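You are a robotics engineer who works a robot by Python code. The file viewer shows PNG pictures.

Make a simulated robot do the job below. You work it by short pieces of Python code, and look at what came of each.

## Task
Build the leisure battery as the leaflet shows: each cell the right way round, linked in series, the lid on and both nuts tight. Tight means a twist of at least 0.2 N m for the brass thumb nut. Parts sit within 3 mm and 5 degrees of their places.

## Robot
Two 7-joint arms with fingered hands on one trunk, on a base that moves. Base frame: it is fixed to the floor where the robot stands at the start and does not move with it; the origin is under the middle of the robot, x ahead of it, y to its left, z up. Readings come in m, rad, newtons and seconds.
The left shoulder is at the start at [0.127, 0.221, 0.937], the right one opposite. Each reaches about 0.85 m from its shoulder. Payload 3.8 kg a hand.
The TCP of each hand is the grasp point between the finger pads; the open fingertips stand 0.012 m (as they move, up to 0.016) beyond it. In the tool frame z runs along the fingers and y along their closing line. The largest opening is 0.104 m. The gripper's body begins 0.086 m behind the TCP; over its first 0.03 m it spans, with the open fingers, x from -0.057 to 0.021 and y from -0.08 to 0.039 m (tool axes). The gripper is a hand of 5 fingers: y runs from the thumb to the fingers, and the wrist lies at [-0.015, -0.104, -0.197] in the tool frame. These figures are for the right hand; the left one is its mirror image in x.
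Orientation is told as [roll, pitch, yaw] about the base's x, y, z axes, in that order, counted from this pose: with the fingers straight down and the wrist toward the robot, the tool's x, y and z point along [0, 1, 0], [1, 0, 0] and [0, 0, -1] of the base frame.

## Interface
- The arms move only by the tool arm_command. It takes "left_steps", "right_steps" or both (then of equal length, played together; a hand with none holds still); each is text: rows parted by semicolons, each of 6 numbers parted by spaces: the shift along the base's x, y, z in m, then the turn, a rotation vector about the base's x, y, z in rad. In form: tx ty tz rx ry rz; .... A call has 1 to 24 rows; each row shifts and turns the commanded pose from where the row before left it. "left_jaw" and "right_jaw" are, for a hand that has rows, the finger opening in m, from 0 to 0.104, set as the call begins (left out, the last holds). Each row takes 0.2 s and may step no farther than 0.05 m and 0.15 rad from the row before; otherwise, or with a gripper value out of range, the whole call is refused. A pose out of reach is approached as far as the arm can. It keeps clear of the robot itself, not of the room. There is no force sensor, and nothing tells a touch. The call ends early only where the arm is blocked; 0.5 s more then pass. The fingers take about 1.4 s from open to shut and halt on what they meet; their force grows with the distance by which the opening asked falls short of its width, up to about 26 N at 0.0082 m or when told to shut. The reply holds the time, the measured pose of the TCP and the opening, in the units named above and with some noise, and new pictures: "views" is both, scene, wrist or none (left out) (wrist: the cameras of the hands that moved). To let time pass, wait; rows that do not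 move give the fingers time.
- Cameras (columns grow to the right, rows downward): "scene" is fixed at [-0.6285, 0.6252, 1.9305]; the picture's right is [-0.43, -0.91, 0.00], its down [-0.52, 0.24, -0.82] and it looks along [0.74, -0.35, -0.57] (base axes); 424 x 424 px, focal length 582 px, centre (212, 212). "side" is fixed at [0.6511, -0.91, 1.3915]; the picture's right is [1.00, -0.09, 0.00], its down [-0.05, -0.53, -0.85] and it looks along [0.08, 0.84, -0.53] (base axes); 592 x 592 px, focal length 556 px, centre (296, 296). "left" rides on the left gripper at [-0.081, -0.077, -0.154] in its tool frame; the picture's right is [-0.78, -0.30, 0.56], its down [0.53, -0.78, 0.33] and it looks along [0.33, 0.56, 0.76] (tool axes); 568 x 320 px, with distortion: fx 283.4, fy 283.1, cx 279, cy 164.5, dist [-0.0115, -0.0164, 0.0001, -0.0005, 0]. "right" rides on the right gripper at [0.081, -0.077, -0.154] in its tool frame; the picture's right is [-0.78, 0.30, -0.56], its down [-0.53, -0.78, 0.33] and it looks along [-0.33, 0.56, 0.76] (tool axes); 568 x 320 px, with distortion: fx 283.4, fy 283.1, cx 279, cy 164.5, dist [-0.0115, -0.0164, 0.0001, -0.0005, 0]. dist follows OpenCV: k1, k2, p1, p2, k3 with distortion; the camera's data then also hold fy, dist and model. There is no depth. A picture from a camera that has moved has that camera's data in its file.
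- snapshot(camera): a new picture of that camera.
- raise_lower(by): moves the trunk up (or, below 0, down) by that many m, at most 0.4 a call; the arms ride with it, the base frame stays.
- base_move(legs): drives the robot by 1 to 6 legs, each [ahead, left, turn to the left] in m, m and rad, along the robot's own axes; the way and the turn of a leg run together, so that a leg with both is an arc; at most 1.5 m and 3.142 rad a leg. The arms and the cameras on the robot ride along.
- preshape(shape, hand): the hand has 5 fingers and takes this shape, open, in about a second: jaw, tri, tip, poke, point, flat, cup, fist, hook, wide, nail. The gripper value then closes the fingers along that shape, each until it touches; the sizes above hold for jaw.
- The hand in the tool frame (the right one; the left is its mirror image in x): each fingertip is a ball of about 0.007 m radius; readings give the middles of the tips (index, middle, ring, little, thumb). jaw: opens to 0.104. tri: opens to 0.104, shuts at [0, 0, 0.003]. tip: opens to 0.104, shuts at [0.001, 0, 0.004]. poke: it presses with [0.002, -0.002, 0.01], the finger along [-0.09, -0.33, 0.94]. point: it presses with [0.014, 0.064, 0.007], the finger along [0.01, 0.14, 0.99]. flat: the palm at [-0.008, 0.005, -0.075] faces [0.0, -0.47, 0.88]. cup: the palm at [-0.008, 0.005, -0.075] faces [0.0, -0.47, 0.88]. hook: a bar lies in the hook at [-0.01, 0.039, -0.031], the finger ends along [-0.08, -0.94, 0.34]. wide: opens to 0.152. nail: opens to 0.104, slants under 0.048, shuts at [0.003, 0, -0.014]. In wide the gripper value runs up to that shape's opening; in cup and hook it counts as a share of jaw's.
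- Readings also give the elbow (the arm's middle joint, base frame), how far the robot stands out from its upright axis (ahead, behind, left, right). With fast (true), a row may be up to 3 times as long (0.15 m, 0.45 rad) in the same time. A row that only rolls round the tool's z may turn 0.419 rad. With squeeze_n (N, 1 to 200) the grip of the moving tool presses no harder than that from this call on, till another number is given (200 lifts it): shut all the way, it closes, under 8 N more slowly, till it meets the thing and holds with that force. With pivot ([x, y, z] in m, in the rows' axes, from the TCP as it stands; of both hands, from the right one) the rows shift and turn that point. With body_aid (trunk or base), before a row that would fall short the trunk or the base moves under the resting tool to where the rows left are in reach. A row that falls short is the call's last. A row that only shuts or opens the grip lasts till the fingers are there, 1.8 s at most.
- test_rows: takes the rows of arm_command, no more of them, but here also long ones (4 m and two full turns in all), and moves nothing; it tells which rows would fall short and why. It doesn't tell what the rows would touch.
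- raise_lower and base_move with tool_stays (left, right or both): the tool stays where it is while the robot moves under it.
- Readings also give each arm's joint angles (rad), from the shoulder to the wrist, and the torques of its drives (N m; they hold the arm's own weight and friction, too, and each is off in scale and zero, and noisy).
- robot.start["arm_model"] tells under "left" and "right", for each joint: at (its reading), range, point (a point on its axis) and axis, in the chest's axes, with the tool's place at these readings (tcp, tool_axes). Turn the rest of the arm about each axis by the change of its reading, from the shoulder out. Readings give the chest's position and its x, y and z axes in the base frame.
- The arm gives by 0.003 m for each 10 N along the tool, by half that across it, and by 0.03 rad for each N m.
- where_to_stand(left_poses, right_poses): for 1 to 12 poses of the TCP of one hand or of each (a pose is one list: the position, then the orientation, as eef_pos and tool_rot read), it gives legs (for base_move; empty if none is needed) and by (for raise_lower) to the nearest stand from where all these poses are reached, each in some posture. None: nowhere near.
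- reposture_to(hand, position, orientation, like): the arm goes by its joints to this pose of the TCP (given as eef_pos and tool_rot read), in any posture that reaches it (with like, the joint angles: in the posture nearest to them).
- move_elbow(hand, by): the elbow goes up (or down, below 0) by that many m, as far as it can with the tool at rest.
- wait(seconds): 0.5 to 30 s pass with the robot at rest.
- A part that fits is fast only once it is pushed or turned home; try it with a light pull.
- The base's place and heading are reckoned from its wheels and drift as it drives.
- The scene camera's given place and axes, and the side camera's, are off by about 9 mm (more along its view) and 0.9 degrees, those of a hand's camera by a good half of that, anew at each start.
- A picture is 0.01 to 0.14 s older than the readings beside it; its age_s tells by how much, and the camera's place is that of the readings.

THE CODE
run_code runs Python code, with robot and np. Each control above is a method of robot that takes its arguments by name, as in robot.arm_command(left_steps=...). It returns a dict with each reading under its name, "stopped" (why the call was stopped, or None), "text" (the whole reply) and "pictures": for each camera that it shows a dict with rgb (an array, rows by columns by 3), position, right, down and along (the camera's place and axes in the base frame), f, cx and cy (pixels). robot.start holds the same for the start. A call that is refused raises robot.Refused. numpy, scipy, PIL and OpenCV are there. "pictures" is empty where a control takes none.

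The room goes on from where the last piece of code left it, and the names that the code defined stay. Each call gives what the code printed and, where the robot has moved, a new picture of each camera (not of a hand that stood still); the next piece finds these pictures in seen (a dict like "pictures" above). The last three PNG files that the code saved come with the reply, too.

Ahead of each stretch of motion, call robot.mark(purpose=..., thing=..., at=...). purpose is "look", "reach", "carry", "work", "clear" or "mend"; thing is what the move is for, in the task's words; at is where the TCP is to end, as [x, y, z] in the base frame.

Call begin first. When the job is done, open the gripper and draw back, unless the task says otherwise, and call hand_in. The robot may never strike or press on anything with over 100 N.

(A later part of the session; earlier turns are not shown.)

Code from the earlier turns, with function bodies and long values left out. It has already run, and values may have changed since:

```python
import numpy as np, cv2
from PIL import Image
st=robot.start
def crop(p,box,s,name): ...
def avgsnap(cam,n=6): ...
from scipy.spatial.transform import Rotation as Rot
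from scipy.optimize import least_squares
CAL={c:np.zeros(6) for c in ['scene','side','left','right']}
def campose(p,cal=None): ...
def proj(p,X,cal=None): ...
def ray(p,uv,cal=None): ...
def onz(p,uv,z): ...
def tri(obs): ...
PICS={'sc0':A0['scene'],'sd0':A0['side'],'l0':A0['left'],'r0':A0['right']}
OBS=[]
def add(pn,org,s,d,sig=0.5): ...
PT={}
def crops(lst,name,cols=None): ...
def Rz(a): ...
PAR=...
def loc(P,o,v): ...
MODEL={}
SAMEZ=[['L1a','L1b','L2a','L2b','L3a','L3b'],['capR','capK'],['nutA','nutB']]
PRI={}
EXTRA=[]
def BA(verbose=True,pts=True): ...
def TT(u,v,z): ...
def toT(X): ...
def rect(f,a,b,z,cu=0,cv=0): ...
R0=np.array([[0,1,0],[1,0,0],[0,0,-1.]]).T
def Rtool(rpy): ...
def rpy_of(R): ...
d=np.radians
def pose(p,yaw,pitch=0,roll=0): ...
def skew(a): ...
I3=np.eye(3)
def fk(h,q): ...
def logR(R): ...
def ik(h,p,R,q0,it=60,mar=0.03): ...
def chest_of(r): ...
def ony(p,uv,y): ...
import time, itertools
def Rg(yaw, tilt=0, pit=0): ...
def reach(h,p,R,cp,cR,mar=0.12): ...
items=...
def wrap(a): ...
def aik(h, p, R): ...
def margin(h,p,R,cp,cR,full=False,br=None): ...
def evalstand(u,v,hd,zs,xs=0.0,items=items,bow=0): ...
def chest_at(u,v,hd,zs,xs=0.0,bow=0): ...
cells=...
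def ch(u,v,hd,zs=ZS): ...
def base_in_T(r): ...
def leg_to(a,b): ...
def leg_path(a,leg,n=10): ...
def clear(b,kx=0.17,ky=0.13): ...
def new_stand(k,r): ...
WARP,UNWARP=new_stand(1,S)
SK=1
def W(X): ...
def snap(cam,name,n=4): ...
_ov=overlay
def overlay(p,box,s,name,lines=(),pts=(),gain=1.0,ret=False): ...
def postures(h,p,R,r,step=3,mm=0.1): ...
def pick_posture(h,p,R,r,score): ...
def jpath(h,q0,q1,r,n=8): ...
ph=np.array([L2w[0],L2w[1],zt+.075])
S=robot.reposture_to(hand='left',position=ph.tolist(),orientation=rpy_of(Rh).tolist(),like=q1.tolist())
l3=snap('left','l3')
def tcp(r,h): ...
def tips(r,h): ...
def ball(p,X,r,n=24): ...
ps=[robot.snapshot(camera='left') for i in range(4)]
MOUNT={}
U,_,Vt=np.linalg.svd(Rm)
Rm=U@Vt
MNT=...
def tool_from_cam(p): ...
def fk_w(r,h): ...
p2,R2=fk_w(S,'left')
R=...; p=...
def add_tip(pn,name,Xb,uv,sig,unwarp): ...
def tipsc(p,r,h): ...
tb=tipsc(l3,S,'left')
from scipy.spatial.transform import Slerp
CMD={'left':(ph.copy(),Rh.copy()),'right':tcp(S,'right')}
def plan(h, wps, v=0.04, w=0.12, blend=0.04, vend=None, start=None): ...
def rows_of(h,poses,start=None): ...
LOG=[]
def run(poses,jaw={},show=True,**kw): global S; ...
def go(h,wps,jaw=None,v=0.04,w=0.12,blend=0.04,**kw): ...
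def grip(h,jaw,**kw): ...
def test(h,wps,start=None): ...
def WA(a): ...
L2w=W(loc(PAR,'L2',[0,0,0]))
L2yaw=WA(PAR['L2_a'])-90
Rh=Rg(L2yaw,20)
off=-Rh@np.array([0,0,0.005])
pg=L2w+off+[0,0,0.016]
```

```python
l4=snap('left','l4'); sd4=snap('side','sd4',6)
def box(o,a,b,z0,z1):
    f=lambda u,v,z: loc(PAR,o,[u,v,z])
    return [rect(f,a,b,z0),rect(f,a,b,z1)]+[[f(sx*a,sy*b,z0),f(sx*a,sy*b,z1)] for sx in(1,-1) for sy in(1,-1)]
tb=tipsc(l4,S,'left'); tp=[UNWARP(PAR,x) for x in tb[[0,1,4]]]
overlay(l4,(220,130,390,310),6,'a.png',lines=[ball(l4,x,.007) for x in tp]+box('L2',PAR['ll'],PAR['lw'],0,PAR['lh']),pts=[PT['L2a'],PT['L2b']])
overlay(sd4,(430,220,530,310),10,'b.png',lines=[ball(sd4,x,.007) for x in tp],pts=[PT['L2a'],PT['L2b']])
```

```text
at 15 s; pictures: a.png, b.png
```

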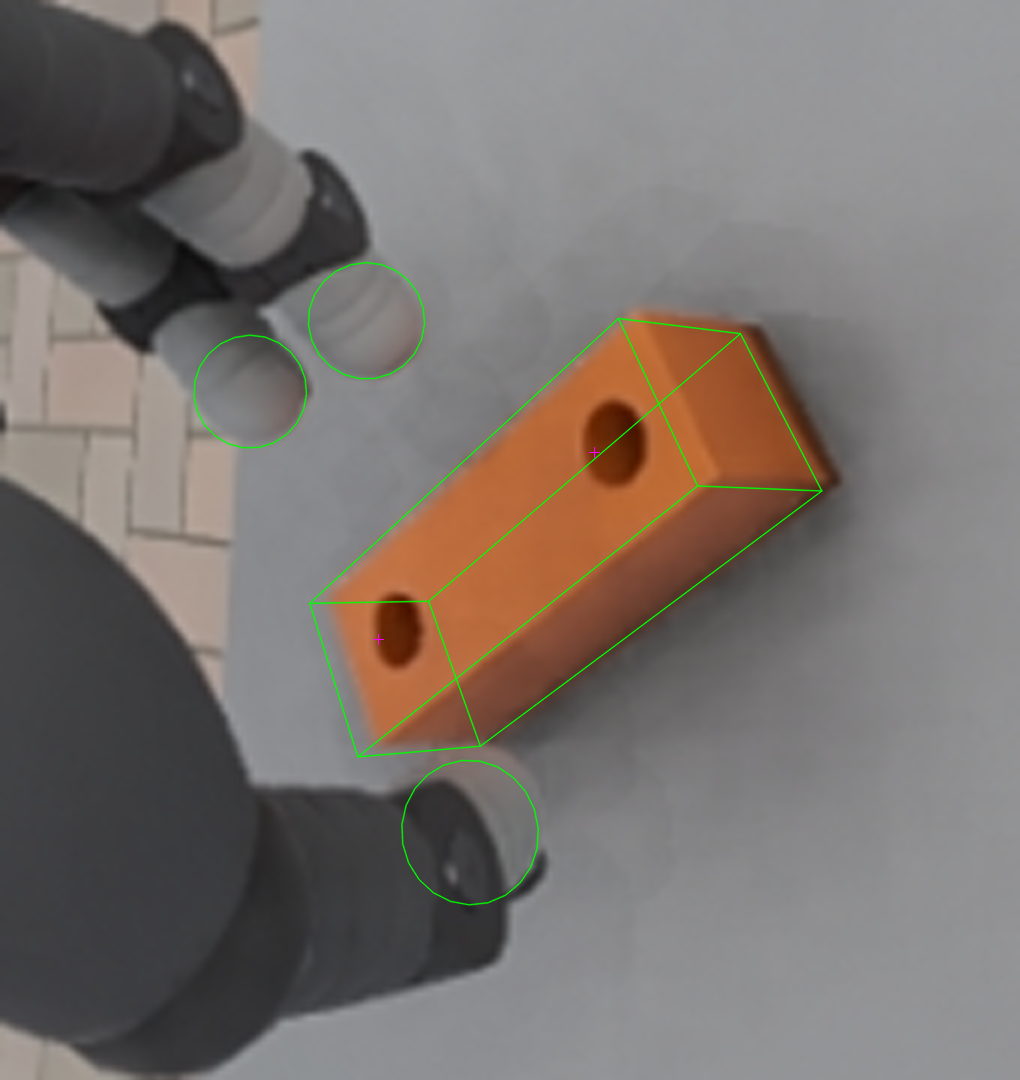

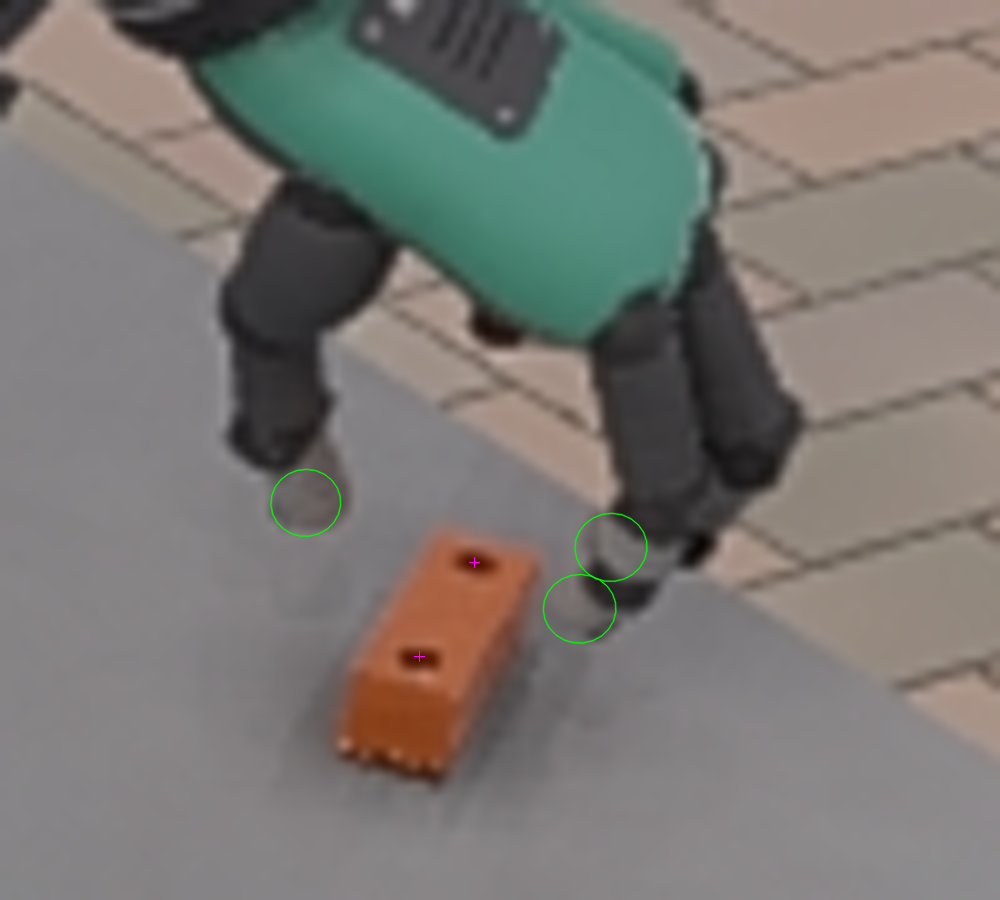

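```python
def cmpose(p,r,h):
    c=CMD[h]
    for nm,(a,b) in dict(cam=tool_from_cam(p),read=tcp(r,h),fk=fk_w(r,h)).items(): print(nm,np.round(1000*(a-c[0]),1),np.round(logR(b@c[1].T),4))
cmpose(l4,S,'left')
print(seen['left']['position'],l4['position'],seen['left']['along'],l4['along'])
for i in range(3):
    r=robot.where_to_stand(left_poses=[pose([1.0,0,.9],-30)]); print(list(r.keys()),r.get('left_eef_pos'))
print(S['chest position'],S['chest axes'])
```

```text
cam [-0.6  1.4 -1.3] [-0.0029 -0.003  -0.0007]
read [-1.4  1.1  0.6] [-0.0048 -0.0015 -0.0003]
fk [-0.2  1.6  1.1] [-0.004  -0.0015  0.0006]
[ 0.9644 -0.0261  0.9375] [ 0.9644 -0.0261  0.9375] [ 0.7869  0.1437 -0.6001] [ 0.7869  0.1437 -0.6001]
['stopped', 'text', 'legs', 'by', 'pictures'] None
['stopped', 'text', 'legs', 'by', 'pictures'] None
['stopped', 'text', 'legs', 'by', 'pictures'] None
[0.2458, -0.1031, 1.207] [[0.7286, -0.6796, -0.0853], [0.6821, 0.7313, 0.0], [0.0624, -0.0581, 0.9964]]
at 15 s; pictures: scene, side
```

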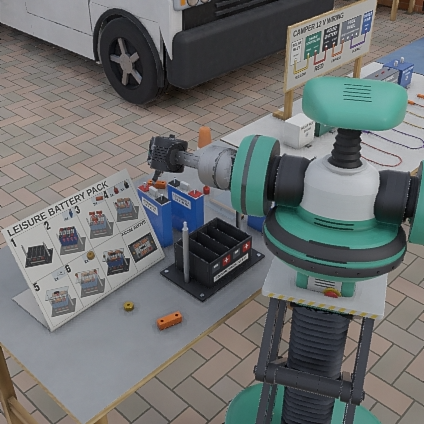

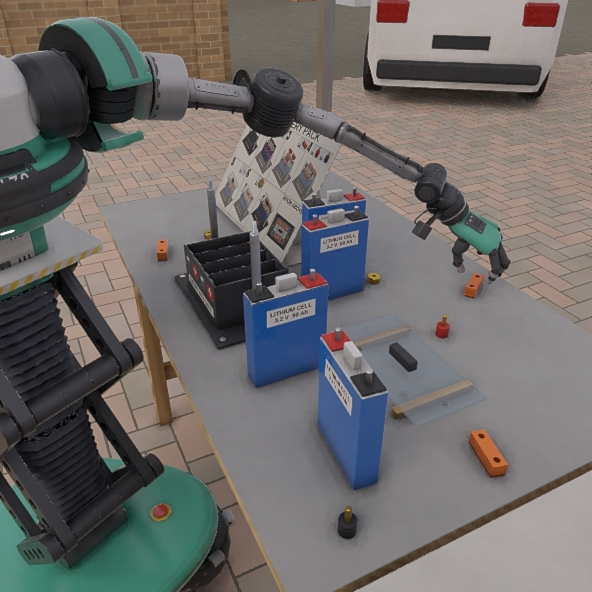

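```python
STC={1:np.array([0.25,-0.1066,0.])}
def new_stand(k,r):
    global SK
    SK=k; STC[k]=np.array(r['robot x, y, heading'][:2]+[0.])
    prev=lambda s: PAR.get(f'S{k-1}_{s}',0.)
    PAR.update({f'S{k}_x':prev('x'),f'S{k}_y':prev('y'),f'S{k}_a':prev('a'),f'S{k}_z':0.}); PRI.update({f'S{k}_x':(prev('x'),.02),f'S{k}_y':(prev('y'),.02),f'S{k}_a':(prev('a'),.03),f'S{k}_z':(0,.001)})
def rz(a):
    c,s=np.cos(a),np.sin(a); return np.array([[c,-s,0],[s,c,0],[0,0,1.]])
Rz=rz
def expR(v):
    t=np.linalg.norm(v); K=skew(v)
    return I3+K+K@K/2 if t<1e-5 else I3+np.sin(t)/t*K+(1-np.cos(t))/t**2*K@K
def to_true(P,k,p,R):
    if k==0: return p,R
    Z=rz(-P[f'S{k}_a']); c=STC[k]; return Z@(p-c-[P[f'S{k}_x'],P[f'S{k}_y'],P[f'S{k}_z']])+c,Z@R
def to_bel(p,R=I3,k=None):
    k=SK if k is None else k; P=PAR
    Z=rz(P[f'S{k}_a']); c=STC[k]; return Z@(np.array(p)-c)+c+[P[f'S{k}_x'],P[f'S{k}_y'],P[f'S{k}_z']],Z@R
def W(X): return to_bel(X)[0]
def toolpose(P,name):
    q=PICS[name]; p,R=q['T']
    dl=[P.get(name+'#%d'%i,0.) for i in range(6)]
    return to_true(P,q['k'],p+dl[:3],expR(np.array(dl[3:]))@R)
def campose(p,cal=None,P=None):
    cal=CAL[p['cam']] if cal is None else cal
    if 'T' in p:
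        t,Rt=toolpose(PAR if P is None else P,p['name']); a,B=MNT[p['cam']]; R=Rt@B; pos=t+Rt@a
    else:
        if 'Rn' not in p:
            U,_,Vt=np.linalg.svd(np.array([p['right'],p['down'],p['along']]).T); p['Rn']=U@Vt
        R=p['Rn']; pos=p['position']
    return R@expR(cal[3:6]), pos+R@cal[:3]
def proj(p,X,cal=None,P=None):
    R,t=campose(p,cal,P); X=np.asarray(X,float)
    q=(X-t)@R; x=q[...,0]/q[...,2]; y=q[...,1]/q[...,2]
    if 'dist' in p:
        k1,k2,p1,p2,k3=p['dist']; r2=x*x+y*y; f=1+k1*r2+k2*r2*r2+k3*r2**3
        x,y=x*f+2*p1*x*y+p2*(r2+2*x*x), y*f+p1*(r2+2*y*y)+2*p2*x*y
    return np.stack([p['f']*x+p['cx'],p.get('fy',p['f'])*y+p['cy']],-1)
def raw_tool(p):
    U,_,Vt=np.linalg.svd(np.array([p['right'],p['down'],p['along']]).T); a,B=MNT[p['cam']]; Rt=U@Vt@B.T; return p['position']-Rt@a,Rt
def fuse(lst):
    return np.mean([a[0] for a in lst],0),Rot.from_matrix([a[1] for a in lst]).mean().as_matrix()
def sethand(name,r,k):
    p=PICS[name]; p['name']=name; p.pop('warp',None); p.pop('unwarp',None); h=p['cam']
    lst=[raw_tool(p)]+([tcp(r,h),fk_w(r,h)] if r is not None else [])
    p['T']=fuse(lst); p['k']=k; p['sg']=1.0 if r is None else 0.7
    if r is not None: p['tips']=np.array(r[h+'_fingertips'])
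def snap(cam,name,n=4):
    p=avgsnap(cam,n); p['cam']=cam; p['name']=name; PICS[name]=p
    if cam in('left','right'): sethand(name,S,SK); p['cmd']=CMD[cam]
    return p
overlay=_ov
sethand('l0',st,0); sethand('r0',st,0); sethand('l1',None,0); sethand('r1',None,0); sethand('l2',None,1); sethand('l3',None,1); sethand('l4',S,1)
PICS['l3']['T']=fuse([raw_tool(l3),(np.array([1.1035,0.0331,0.8551]),Rtool([0.346,-0.004,-0.617])),(np.array([1.104,0.0323,0.8559]),Rtool([0.3476,-0.005,-0.6188]))]); PICS['l3']['sg']=0.7
PICS['l3']['tips']=np.array([[-0.0083,0.0572,0.0034],[0.0089,0.0589,0.004],[0.0245,-0.0063,-0.0552],[0.0355,-0.0089,-0.0615],[-0.0004,-0.0593,0.0018]])
def intool(P,name,x):
    t,R=toolpose(P,name); return t+R@np.array(x)
def tipname(name,i):
    n=f'{name}_tip{i}'; MODEL[n]=lambda P: intool(P,name,PICS[name]['tips'][i]); return n
OBS[:]=[o for o in OBS if not o[1].startswith('t3')]
for n in('t3i','t3m','t3t'): MODEL.pop(n,None)
add('l3',(220,110),6,{tipname('l3',0):(288,254),tipname('l3',1):(193,324)},1.2)
add('sd3',(410,170),8,{tipname('l3',0):(776,791),tipname('l3',4):(323,657)},0.7)
add('l4',(220,130),6,{tipname('l4',0):(366,320),tipname('l4',1):(253,391),tipname('l4',4):(472,826)},0.8)
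add('sd4',(430,220),10,{tipname('l4',4):(312,502),tipname('l4',0):(582,608)},0.7)
add('l4',(220,130),6,dict(L2a=(398,630),L2b=(615,443),L2tpm=(329,597),L2tpp=(379,745),L2tmp=(718,476),L2tmm=(636,308),L2omp=(842,481),L2omm=(759,325)),0.5)
from scipy.sparse import lil_matrix
FIX=set()
def BA(verbose=True,pts=False,only=None,show=None):
    # only: list of picture names -> fit just what those pictures touch among the keys in show
    O=[o for o in OBS if only is None or o[0] in only]
    for o in O:
        q=PICS[o[0]]
        if 'T' in q and o[0]+'#0' not in PAR:
            for i in range(6): PAR[o[0]+'#%d'%i]=0.; PRI[o[0]+'#%d'%i]=(0,q['sg']*(0.001 if i<3 else 0.002))
    names=sorted({o[1] for o in O if o[1] not in MODEL}); cams=list(CAL) if only is None else []
    pk=[k for k in PAR if k not in FIX] if only is None else [k for k in PAR if any(k.startswith(s) for s in show) or any(k.startswith(n+'#') for n in only)]
    for n in names:
        if n not in PT:
            ob=[(PICS[o[0]],o[2]) for o in O if o[1]==n]
            PT[n]=tri(ob) if len(ob)>1 else onz(ob[0][0],ob[0][1],0.8)
    if only is not None: fixed=[n for n in names if n not in show]; names=[n for n in names if n in show]
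    else: fixed=[]
    x0=np.concatenate([CAL[c] for c in cams]+[[PAR[k] for k in pk]]+[PT[n] for n in names])
    n0=6*len(cams); n1=n0+len(pk)
    byp={}
    for i,o in enumerate(O): byp.setdefault(o[0],[]).append(i)
    UV=np.array([o[2] for o in O]); SG=np.array([o[3] for o in O])[:,None]
    used=sorted({o[1] for o in O if o[1] in MODEL}); pri=[k for k in PRI if k in pk]; pm=np.array([PRI[k] for k in pri]).reshape(-1,2)
    def un(x):
        C=dict(CAL); C.update({c:x[6*i:6*i+6] for i,c in enumerate(cams)}); P=dict(PAR); P.update(zip(pk,x[n0:n1]))
        Q={n:x[n1+3*i:n1+3+3*i] for i,n in enumerate(names)}; Q.update({n:PT[n] for n in fixed}); return C,P,Q
    def f(x):
        C,P,Q=un(x)
        for n in used: Q[n]=MODEL[n](P)
        E=np.zeros((len(O),2))
        for pn,ix in byp.items():
            p=PICS[pn]; E[ix]=proj(p,np.array([Q[O[i][1]] for i in ix]),C[p['cam']],P)
        r=[((E-UV)/SG).ravel()]
        for c in cams:
            r.append(C[c]/(np.array([.006,.006,.012,.009,.009,.009]) if c in('scene','side') else np.array([.003,.003,.005,.005,.005,.005])))
        for g in SAMEZ:
            g=[n for n in g if n in Q]
            if g: z=np.array([Q[n][2] for n in g]); r.append((z-z.mean())/0.0003)
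        r.append((np.array([P[k] for k in pri])-pm[:,0])/pm[:,1])
        for e in EXTRA: r.append(e(C,P,Q))
        r.append((x[n0:]-x0[n0:])/0.3)
        return np.concatenate(r)
    s=least_squares(f,x0,loss='soft_l1',f_scale=2,x_scale=0.001,max_nfev=12,ftol=1e-5)
    C,P,Q=un(s.x); CAL.update(C); PT.update(Q); PAR.update(P)
    for n in MODEL: PT[n]=MODEL[n](PAR)
    cov=np.linalg.pinv(s.jac.T@s.jac); sd=np.sqrt(np.diag(cov))
    if verbose:
        if show is None:
            for i,c in enumerate(cams): print(c,CAL[c],sd[6*i:6*i+6])
        print('; '.join('%s %.4f(%.4f)'%(k,PAR[k],sd[n0+i]) if not k.endswith('_a') else '%s %.2fdeg(%.2f)'%(k,np.degrees(PAR[k]),np.degrees(sd[n0+i])) for i,k in enumerate(pk) if ('#' not in k if show is None else any(k.startswith(z) for z in show))))
        for i,n in enumerate(names):
            if pts or (show and n in show): print(n,PT[n],sd[n1+3*i:n1+3+3*i])
        for i,o in enumerate(O):
            e=s.fun[2*i:2*i+2]*o[3]
            if np.linalg.norm(e)>2.2*o[3]: print('res',o[0],o[1],e)
        print('rms',np.sqrt(np.mean(s.fun[:2*len(O)]**2)))
t0=time.time(); BA(); print(time.time()-t0); zt=PAR['zt']
for n in('l0','r0','l1','r1','l2','l3','l4'): print(n,np.array([PAR[n+'#%d'%i] for i in range(6)]))
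def inloc(o,X): return (np.array(X)-loc(PAR,o,[0,0,0]))@rz(PAR[o+'_a'])
print(inloc('L2',[intool(PAR,'l4',x) for x in PICS['l4']['tips']]))
```

```text
scene [ 0.0015  0.0002 -0.0006  0.0018 -0.0028 -0.005 ] [0.0042 0.0039 0.0049 0.0021 0.0024 0.0026]
side [ 0.0002  0.0003 -0.0055 -0.0062 -0.0064 -0.0083] [0.0027 0.0019 0.0029 0.0014 0.0022 0.0016]
left [-0.0013 -0.0045 -0.0019 -0.0031  0.0011  0.0052] [0.0004 0.0005 0.0013 0.0019 0.0017 0.0022]
right [-0.003   0.0018 -0.002   0.0019 -0.0018  0.0038] [0.0018 0.0016 0.0016 0.0024 0.0022 0.0025]
zt 0.7811(0.0014); cl 0.0643(0.0002); cw 0.0173(0.0002); ch 0.1624(0.0007); sh 0.1837(0.0007); ss 0.0451(0.0002); tl 0.0160(0.0003); tw 0.0051(0.0003); th 0.1846(0.0008); A_x 0.8195(0.0012); A_y 0.1486(0.0012); A_a 15.85deg(0.45); B_x 0.8079(0.0012); B_y 0.0485(0.0011); B_a 201.57deg(0.36); C_x 0.6978(0.0012); C_y -0.1877(0.0013); C_a 21.81deg(0.29); D_x 0.7689(0.0016); D_y -0.3723(0.0017); D_a 105.39deg(0.27); T_x 0.6111(0.0010); T_y 0.0419(0.0010); T_a 21.69deg(0.16); bu 0.0751(0.0003); bv 0.1251(0.0005); bz 0.0088(0.0009); pv 0.1122(0.0004); pz 0.2184(0.0009); sz 0.1968(0.0010); S1_x -0.0037(0.0015); S1_y 0.0001(0.0029); S1_a -0.62deg(0.19); S1_z 0.0001(0.0009); ll 0.0325(0.0003); lw 0.0107(0.0001); lh 0.0210(0.0004); ls 0.0219(0.0002); L1_x 0.4383(0.0014); L1_y 0.2528(0.0016); L1_a 95.46deg(1.78); L2_x 1.1047(0.0017); L2_y 0.0419(0.0017); L2_a 55.44deg(0.35); L3_x 0.9649(0.0019); L3_y -0.3996(0.0020); L3_a 96.07deg(1.07)
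rms 0.4997869995702919
1.9753131866455078
l0 [ 0.0003 -0.0001 -0.     -0.     -0.0001 -0.    ]
r0 [-0.0002 -0.0001 -0.0001 -0.0002  0.     -0.0003]
l1 [-0.0003  0.0001  0.0003  0.      0.001  -0.0002]
r1 [ 0.0001  0.0004  0.0001  0.001  -0.0006  0.0005]
l2 [-0.0001  0.     -0.0003  0.0004  0.0003  0.0003]
l3 [-0.0002 -0.0003 -0.0001 -0.0003 -0.0001  0.0001]
l4 [ 0.0003  0.0003  0.0002  0.0003 -0.0001 -0.0001]
[[-0.006  -0.0269  0.0346]
 [ 0.0115 -0.0279  0.0405]
 [ 0.0054  0.0077  0.1014]
 [ 0.0136  0.0104  0.1111]
 [ 0.002   0.0323  0.0384]]
at 15 s; pictures: none, as the robot has not moved
```

```python
pg=CMD['left'][0]+rz(PAR['L2_a']+PAR['S1_a'])@np.array([-0.002,-0.002,0])+[0,0,-0.0255]
robot.mark(purpose='reach',thing='far link',at=pg.tolist())
go('left',[(pg,Rh)],v=0.01)
grip('left',0.0,squeeze_n=16)
print(S['left_fingertips'])
robot.mark(purpose='carry',thing='far link',at=(pg+[0,0,0.04]).tolist())
go('left',[(pg+[0,0,0.04],Rh)],v=0.012)
print(S['left_fingertips'])
```

```text
left t 16.4 err mm [ 1.3 -0.6 -1.2] rot [-0.005 -0.001 -0.   ] w 0.042 q [1.185, 1.091, -1.625, 0.714, 1.576, -0.389, -0.232] elb [0.697, 0.1139, 1.1288] tq [17.29, 8.43, 2.97, -1.37, -0.12, 0.94, -0.05]
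left t 17.9 err mm [ 1.2 -0.2 -1.2] rot [-0.005 -0.001 -0.   ] w 0.0184 q [1.187, 1.091, -1.627, 0.714, 1.574, -0.389, -0.23] elb [0.6959, 0.1156, 1.1292] tq [17.56, 7.87, 3.46, -1.63, -0.03, 1.01, -0.09]
[[-0.0095, 0.0145, 0.0041], [0.0097, 0.0134, 0.004], [0.0248, -0.0079, -0.0582], [0.0361, -0.0073, -0.0641], [0.0002, -0.0169, 0.0017]]
left t 19.8 err mm [ 0.8 -0.6 -0.1] rot [-0.005 -0.001 -0.   ] w 0.0174 q [1.274, 1.19, -1.627, 0.86, 1.45, -0.471, -0.133] elb [0.6957, 0.1383, 1.1502] tq [18.3, 7.96, 4.3, -1.21, -0.19, 0.98, -0.01]
[[-0.0075, 0.0146, 0.0035], [0.0097, 0.0134, 0.004], [0.0246, -0.0047, -0.0645], [0.0373, -0.0063, -0.0716], [-0.0013, -0.0166, 0.0017]]
at 20 s; pictures: scene, left, side
```

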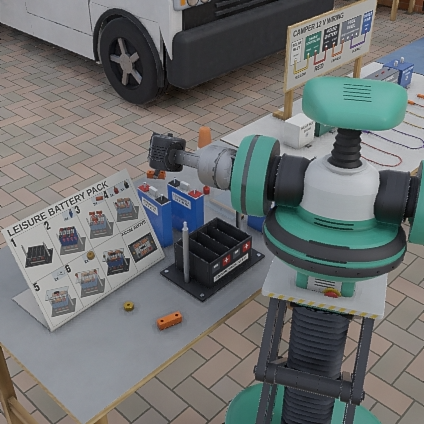

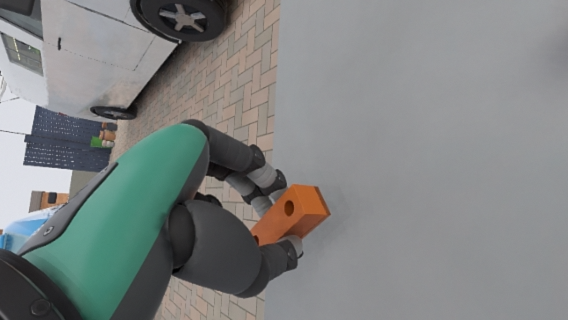

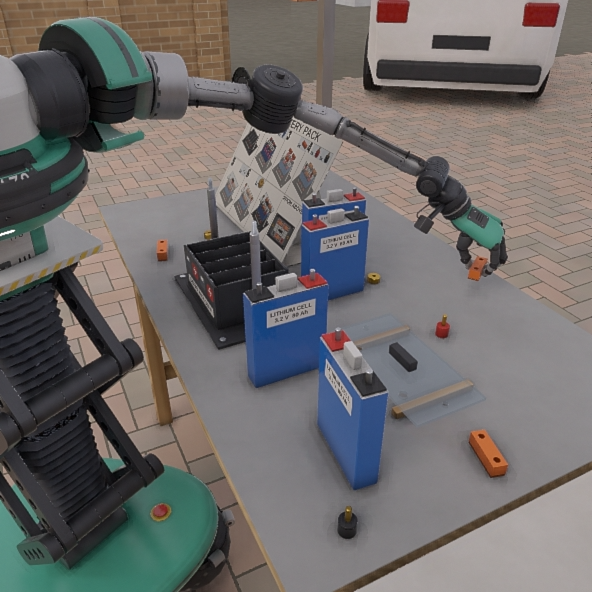

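```python
l5=snap('left','l5'); sd5=snap('side','sd5',6)
crops([(l5,(230,160,350,270),7),(sd5,(445,230,515,300),10)],'a.png')
```

```text
at 20 s; pictures: a.png
```

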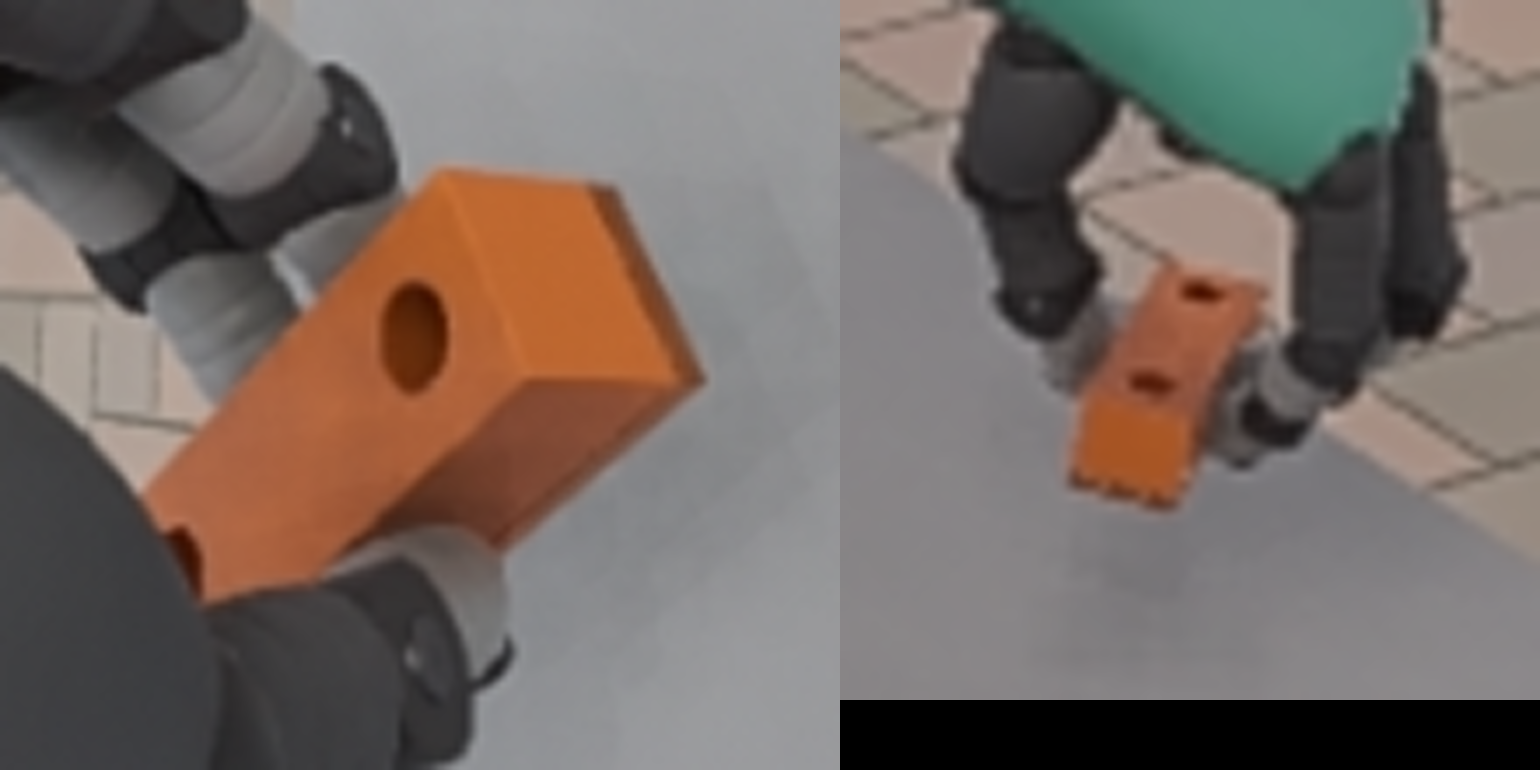

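```python
HELD={}
def held(key,name,p,R,sp=0.01,sr=0.2):
    # initial object pose (true frame) at picture name -> kept in the tool frame
    t,Rt=toolpose(PAR,name); HELD[key]=(Rt.T@(p-t),Rt.T@R)
    for i in range(6): PAR[key+'@%d'%i]=0.; PRI[key+'@%d'%i]=(0,sp if i<3 else sr)
def hpose(P,key):
    p,R=HELD[key]; v=np.array([P[key+'@%d'%i] for i in range(6)]); return p+R@v[:3],R@expR(v[3:])
def hworld(P,key,name):
    t,Rt=toolpose(P,name); p,R=hpose(P,key); return t+Rt@p,Rt@R
def hpt(key,name,tag,fn):
    n=f'{key}_{name}_{tag}'
    def g(P):
        p,R=hworld(P,key,name); return p+R@np.array(fn(P))
    MODEL[n]=g; return n
SG_={'p':1,'m':-1}
def linkpt(tag):
    if tag in'ab': return lambda P:[P['ls']*(1 if tag=='a' else -1),0,P['lh']]
    return lambda P:[SG_[tag[1]]*P['ll'],SG_[tag[2]]*P['lw'],P['lh'] if tag[0]=='t' else 0]
def addh(pn,org,s,key,name,ptf,dct,sig=0.5): add(pn,org,s,{hpt(key,name,t,ptf(t)):uv for t,uv in dct.items()},sig)
def rpyd(R): return np.degrees(Rot.from_matrix(R).as_euler('xyz'))
held('hL2','l5',loc(PAR,'L2',[0,0,0.04]),rz(PAR['L2_a']))
addh('l5',(230,160),7,'hL2','l5',linkpt,dict(tmm=(446,168),tmp=(523,379),omp=(707,379),omm=(613,186),b=(413,337)),0.4)
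addh('l5',(230,160),7,'hL2','l5',linkpt,dict(a=(176,575)),1.0)
addh('sd5',(445,230),10,'hL2','l5',linkpt,dict(a=(362,291),b=(311,382)),0.4)
BA(only=['l5','sd5'],show=['hL2@'])
p,R=hworld(PAR,'hL2','l5'); print(p,rpyd(R),hpose(PAR,'hL2'))
t,Rt=toolpose(PAR,'l5'); print((t+PICS['l5']['tips']@Rt.T-p)@R)
def true_base(r):
    x,y,hd=r['robot x, y, heading']; p,R=to_true(PAR,SK,np.array([x,y,0]),rz(hd)); q=toT(p); return q[0],q[1],np.degrees(np.arctan2(R[1,0],R[0,0])-PAR['T_a'])
a=true_base(S); print(a,clear(a,.155,.125))
for tgt in [(-.415,.04,8),(-.42,.04,8),(-.425,.04,10)]:
    lg=leg_to(a,tgt); print(lg,[round(clear(b,.155,.125),3) for b in leg_path(a,lg)])
    c=ch(*tgt); e={n:margin('right',np.array(p),Rg(y),*c,br=-1) for n,p,y in cells}; e.update({n:margin(h,np.array(p),Rg(y,t),*c,br=-1) for n,h,p,y,t in items if n in('L1','lf','nutA','lpost','L3','rb','capR','capK','lid','nutB')})
    print(' '.join('%s:%.2f'%(k,x) for k,x in e.items()))
```

```text
hL2@0 -0.0000(0.0007); hL2@1 -0.0009(0.0005); hL2@2 0.0012(0.0008); hL2@3 0.0109(0.0114); hL2@4 0.0196(0.0113); hL2@5 0.0150(0.0097)
rms 0.7607723019622772
[1.1052 0.0415 0.8224] [ 0.6342  1.1169 56.306 ] (array([-0.0029, -0.0017,  0.014 ]), array([[ 0.9333, -0.0122,  0.359 ],
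       [-0.0185, -0.9997,  0.0139],
       [ 0.3587, -0.0196, -0.9332]]))
[[-0.0083 -0.0161  0.0084]
 [ 0.0079 -0.0151  0.0141]
 [-0.0024  0.0042  0.0831]
 [ 0.0069  0.0058  0.0943]
 [-0.0026  0.0151  0.0119]]
(np.float64(-0.38694863211075803), np.float64(-0.005901621045694937), np.float64(-64.09821194022093)) 0.032796985258836814
[-0.04954560005652554, 0.0292090375130408, 1.2583511831575445] [np.float64(0.033), np.float64(0.023), np.float64(0.017), np.float64(0.016), np.float64(0.02), np.float64(0.029), np.float64(0.042), np.float64(0.059), np.float64(0.08), np.float64(0.07)]
C:0.58 Cup:0.43 D:0.42 Dup:0.52 s1:0.53 s1up:0.55 s4:0.43 s4up:0.57 A:0.28 Aup:0.43 B:0.71 L1:0.25 lf:0.42 nutA:0.63 lpost:0.31 L3:0.42 rb:0.23 capR:0.28 capK:0.80 lid:0.97 nutB:0.29
[-0.05426349368695587, 0.026695299920238787, 1.2583511831575445] [np.float64(0.033), np.float64(0.023), np.float64(0.018), np.float64(0.018), np.float64(0.022), np.float64(0.032), np.float64(0.045), np.float64(0.063), np.float64(0.085), np.float64(0.075)]
C:0.60 Cup:0.43 D:0.43 Dup:0.53 s1:0.55 s1up:0.57 s4:0.45 s4up:0.59 A:0.23 Aup:0.38 B:0.66 L1:0.26 lf:0.43 nutA:0.65 lpost:0.33 L3:0.38 rb:0.24 capR:0.23 capK:0.81 lid:0.99 nutB:0.24
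[-0.05877422867064076, 0.025303619343794288, 1.293257768197431] [np.float64(0.033), np.float64(0.023), np.float64(0.019), np.float64(0.019), np.float64(0.025), np.float64(0.035), np.float64(0.05), np.float64(0.07), np.float64(0.085), np.float64(0.077)]
C:0.60 Cup:0.44 D:0.43 Dup:0.53 s1:0.54 s1up:0.56 s4:0.44 s4up:0.58 A:0.26 Aup:0.41 B:0.69 L1:0.30 lf:0.47 nutA:0.69 lpost:0.37 L3:0.38 rb:0.23 capR:0.25 capK:0.79 lid:0.99 nutB:0.27
at 20 s; pictures: none, as the robot has not moved
```

```python
def TP(u,v,z,yaw,tilt=0,pit=0):
    # table-frame pose -> believed base-frame pose
    return to_bel(TT(u,v,z),rz(PAR['T_a'])@Rg(yaw,tilt,pit))
tgt=(-.415,.04,8); a=true_base(S)
def future(u,v,z,yaw,tilt):
    rel=rz(-d(tgt[2]))@np.array([u-tgt[0],v-tgt[1],0]); q=rz(d(a[2]))@rel
    return TP(a[0]+q[0],a[1]+q[1],z,yaw-tgt[2]+a[2],tilt)
for yaw in(-30,-45,-60,-75):
    p,R=TT(0.0,.31,.38),rz(PAR['T_a'])@Rg(yaw,20); PICS['tmp']=dict(l5,T=(p,R),k=0,name='tmp')
    print(yaw,proj(PICS['tmp'],[TT(0,0,.1),TT(-.07,-.09,.1),TT(.07,.09,.1),TT(0,0,.28)]).round().tolist(),margin('left',np.array([0,.31,.38]),Rg(yaw,20),*ch(*tgt),br=-1))
park=future(0.0,.31,.38,-60,20); print(park[0],rpyd(park[1]@R0.T))
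w1=(CMD['left'][0]+[-0.03,-0.02,0.2],Rh)
test('left',[w1,park]);
```

```text
-30 [[569.0, -28.0], [569.0, -39.0], [474.0, 46.0], [516.0, -149.0]] 0.30303903852450764
-45 [[492.0, -16.0], [557.0, -99.0], [428.0, 61.0], [424.0, -116.0]] 0.34461296535619157
-60 [[429.0, 10.0], [470.0, -70.0], [391.0, 83.0], [353.0, -63.0]] 0.4185373062477953
-75 [[382.0, 42.0], [401.0, -27.0], [363.0, 108.0], [304.0, -11.0]] 0.5178328442877
[ 0.7209 -0.2594  1.1612] [  20.        0.     -111.0291]
every row is in reach
left fingertips at the last pose, as now bent (base frame): [[0.71, -0.27, 1.155], [0.725, -0.276, 1.161], [0.724, -0.255, 1.231], [0.733, -0.257, 1.241], [0.727, -0.243, 1.159]]
at 20 s; pictures: scene, side
```

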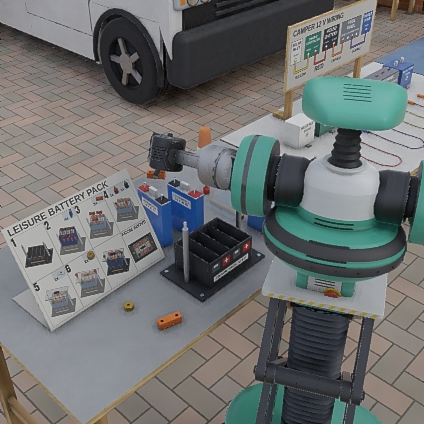

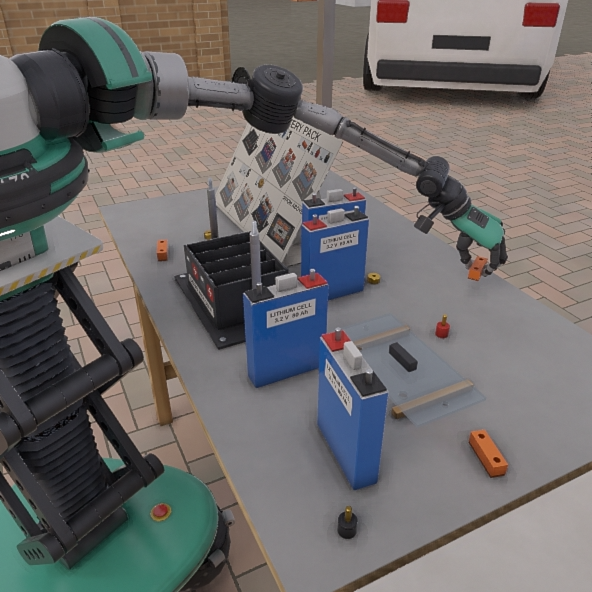

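```python
park=future(0.02,.31,.36,-15,20)
robot.mark(purpose='carry',thing='far link',at=park[0].tolist())
ok=go('left',[w1,park],v=0.045,blend=0.08)
a=true_base(S); mid=(-.44,0.0,-45)
legs=[leg_to(a,mid),leg_to(mid,tgt)]
print(legs,[round(clear(b,.155,.125),3) for b in leg_path(a,legs[0],6)+leg_path(mid,legs[1],8)])
if ok:
    robot.mark(purpose='reach',thing='cell',at=[0.698,-0.188,0.957])
    S=robot.base_move(legs=legs); print(S['text'])
    print(true_base(S))
```

```text
left t 23.8 err mm [ 1.7 -0.6  2.8] rot [-0.001  0.003  0.001] w 0.0174 q [1.859, 1.105, -1.375, 2.164, 1.223, -1.489, 0.531] elb [0.7045, 0.1093, 1.243] tq [17.13, -0.27, 5.79, -1.56, -0.64, 0.61, -0.06]
[[-0.035742834978391376, -0.03997817976547072, 0.3333266796005498], [0.011418682330034503, 0.04754255628879973, 0.9250245035569946]] [np.float64(0.033), np.float64(0.038), np.float64(0.044), np.float64(0.051), np.float64(0.059), np.float64(0.068), np.float64(0.068), np.float64(0.061), np.float64(0.059), np.float64(0.06), np.float64(0.065), np.float64(0.075), np.float64(0.086), np.float64(0.07)]
time: 27.8
left_eef_pos: [0.5053, 0.341, 1.1434]
left_tool_rot: [0.345, 0.0, 0.13]
left_width: 0.0171
left_shape: tri
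left_fingertips: [[-0.0092, 0.0133, 0.0036], [0.0097, 0.0134, 0.004], [0.0252, -0.0042, -0.0664], [0.0373, -0.0063, -0.0716], [-0.0001, -0.0167, 0.0022]]
left_joint angles: [1.857, 1.105, -1.374, 2.164, 1.223, -1.489, 0.531]
left_joint torques: [17.31, -0.67, 5.85, -1.43, -0.79, 0.48, -0.05]
left_elbow: [0.1297, 0.4244, 1.2409]
right_eef_pos: [0.8025, -0.1451, 1.3638]
right_tool_rot: [-0.001, 0.004, 0.533]
right_width: 0.1038
right_shape: jaw
right_fingertips: [[0.0058, 0.0578, 0.0028], [-0.0108, 0.0586, 0.0047], [-0.0279, 0.0586, -0.0001], [-0.0428, 0.0574, -0.0194], [0.0002, -0.0592, 0.0023]]
right_joint angles: [-0.096, 2.278, 0.665, 1.37, 2.084, -1.407, 0.246]
right_joint torques: [9.51, 6.04, 8.06, -3.4, -0.03, 0.94, -0.01]
right_elbow: [0.5041, -0.3999, 1.4037]
trunk travel left (down, up): [-0.279, 0.177]
robot x, y, heading: [0.2041, -0.0783, 0.529]
stands out: [0.555, 0.369, 0.536, 0.505]
chest position: [0.2015, -0.0795, 1.2078]
chest axes: [[0.8588, 0.5053, -0.084], [-0.507, 0.8619, 0.0007], [0.0728, 0.042, 0.9965]]
(np.float64(-0.41960644929524055), np.float64(0.03700720062007581), np.float64(9.240385836524426))
at 28 s; pictures: scene, right, left, side
```

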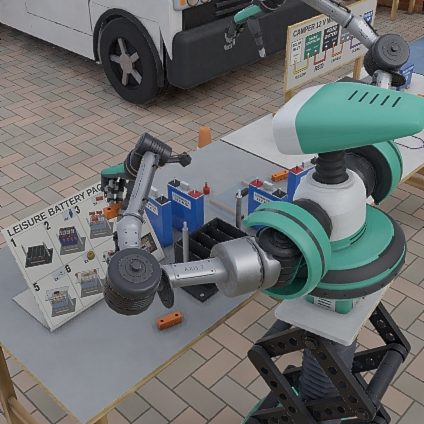

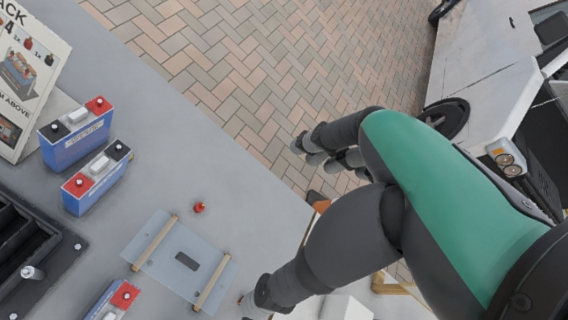

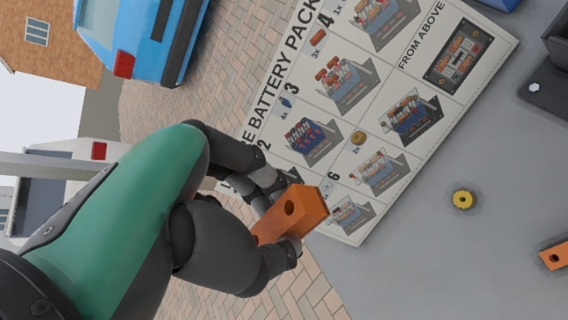

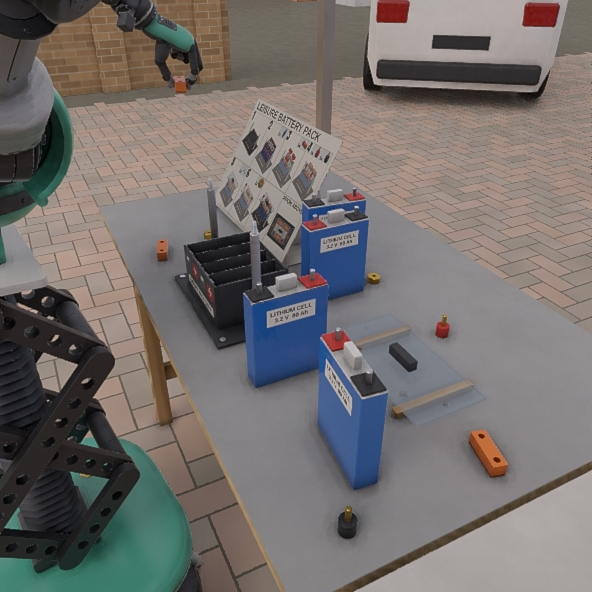

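```python
new_stand(2,S)
for k in('x','y','a'): PAR['S2_'+k]=0.; PRI['S2_'+k]=(0,PRI['S2_'+k][1])
CMD['left']=tcp(S,'left'); CMD['right']=tcp(S,'right')
l6=snap('left','l6',8); r6=snap('right','r6',6)
im=cv2.resize(l6['rgb'][0:250,250:530],None,fx=5,fy=5,interpolation=cv2.INTER_CUBIC)
Image.fromarray(im).rotate(-58,Image.BICUBIC,expand=True).crop((200,150,1700,1550)).save('a.png')
names=['Ar','Ab','Br','Bb','Cr','Cb','Dr','Db','pL','pR','sL','sR','bBL','bBR','bFL','bFR','L1a','L1b','L3a','L3b','capR','capK','nutA','nutB']
overlay(r6,(0,80,250,320),5,'b.png',pts=[PT[n] for n in names])
overlay(l6,(430,60,568,290),5,'c.png',pts=[PT[n] for n in names])
```

```text
Traceback (most recent call last):
  File "code36", line 10, in <module>
    overlay(l6,(430,60,568,290),5,'c.png',pts=[PT[n] for n in names])
    ~~~~~~~^^^^^^^^^^^^^^^^^^^^^^^^^^^^^^^^^^^^^^^^^^^^^^^^^^^^^^^^^^
  File "code6", line 87, in overlay
    u=T(np.array(X)); cv2.drawMarker(im,(int(round(u[0])),int(round(u[1]))),(255,0,255),cv2.MARKER_CROSS,11,1)
                      ~~~~~~~~~~~~~~^^^^^^^^^^^^^^^^^^^^^^^^^^^^^^^^^^^^^^^^^^^^^^^^^^^^^^^^^^^^^^^^^^^^^^^^^^
cv2.error: OpenCV(4.12.0) :-1: error: (-5:Bad argument) in function 'drawMarker'
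> Overload resolution failed:
>  - Can't parse 'position'. Sequence item with index 0 has a wrong type
>  - Can't parse 'position'. Sequence item with index 0 has a wrong type
at 28 s; pictures: a.png, b.png
```

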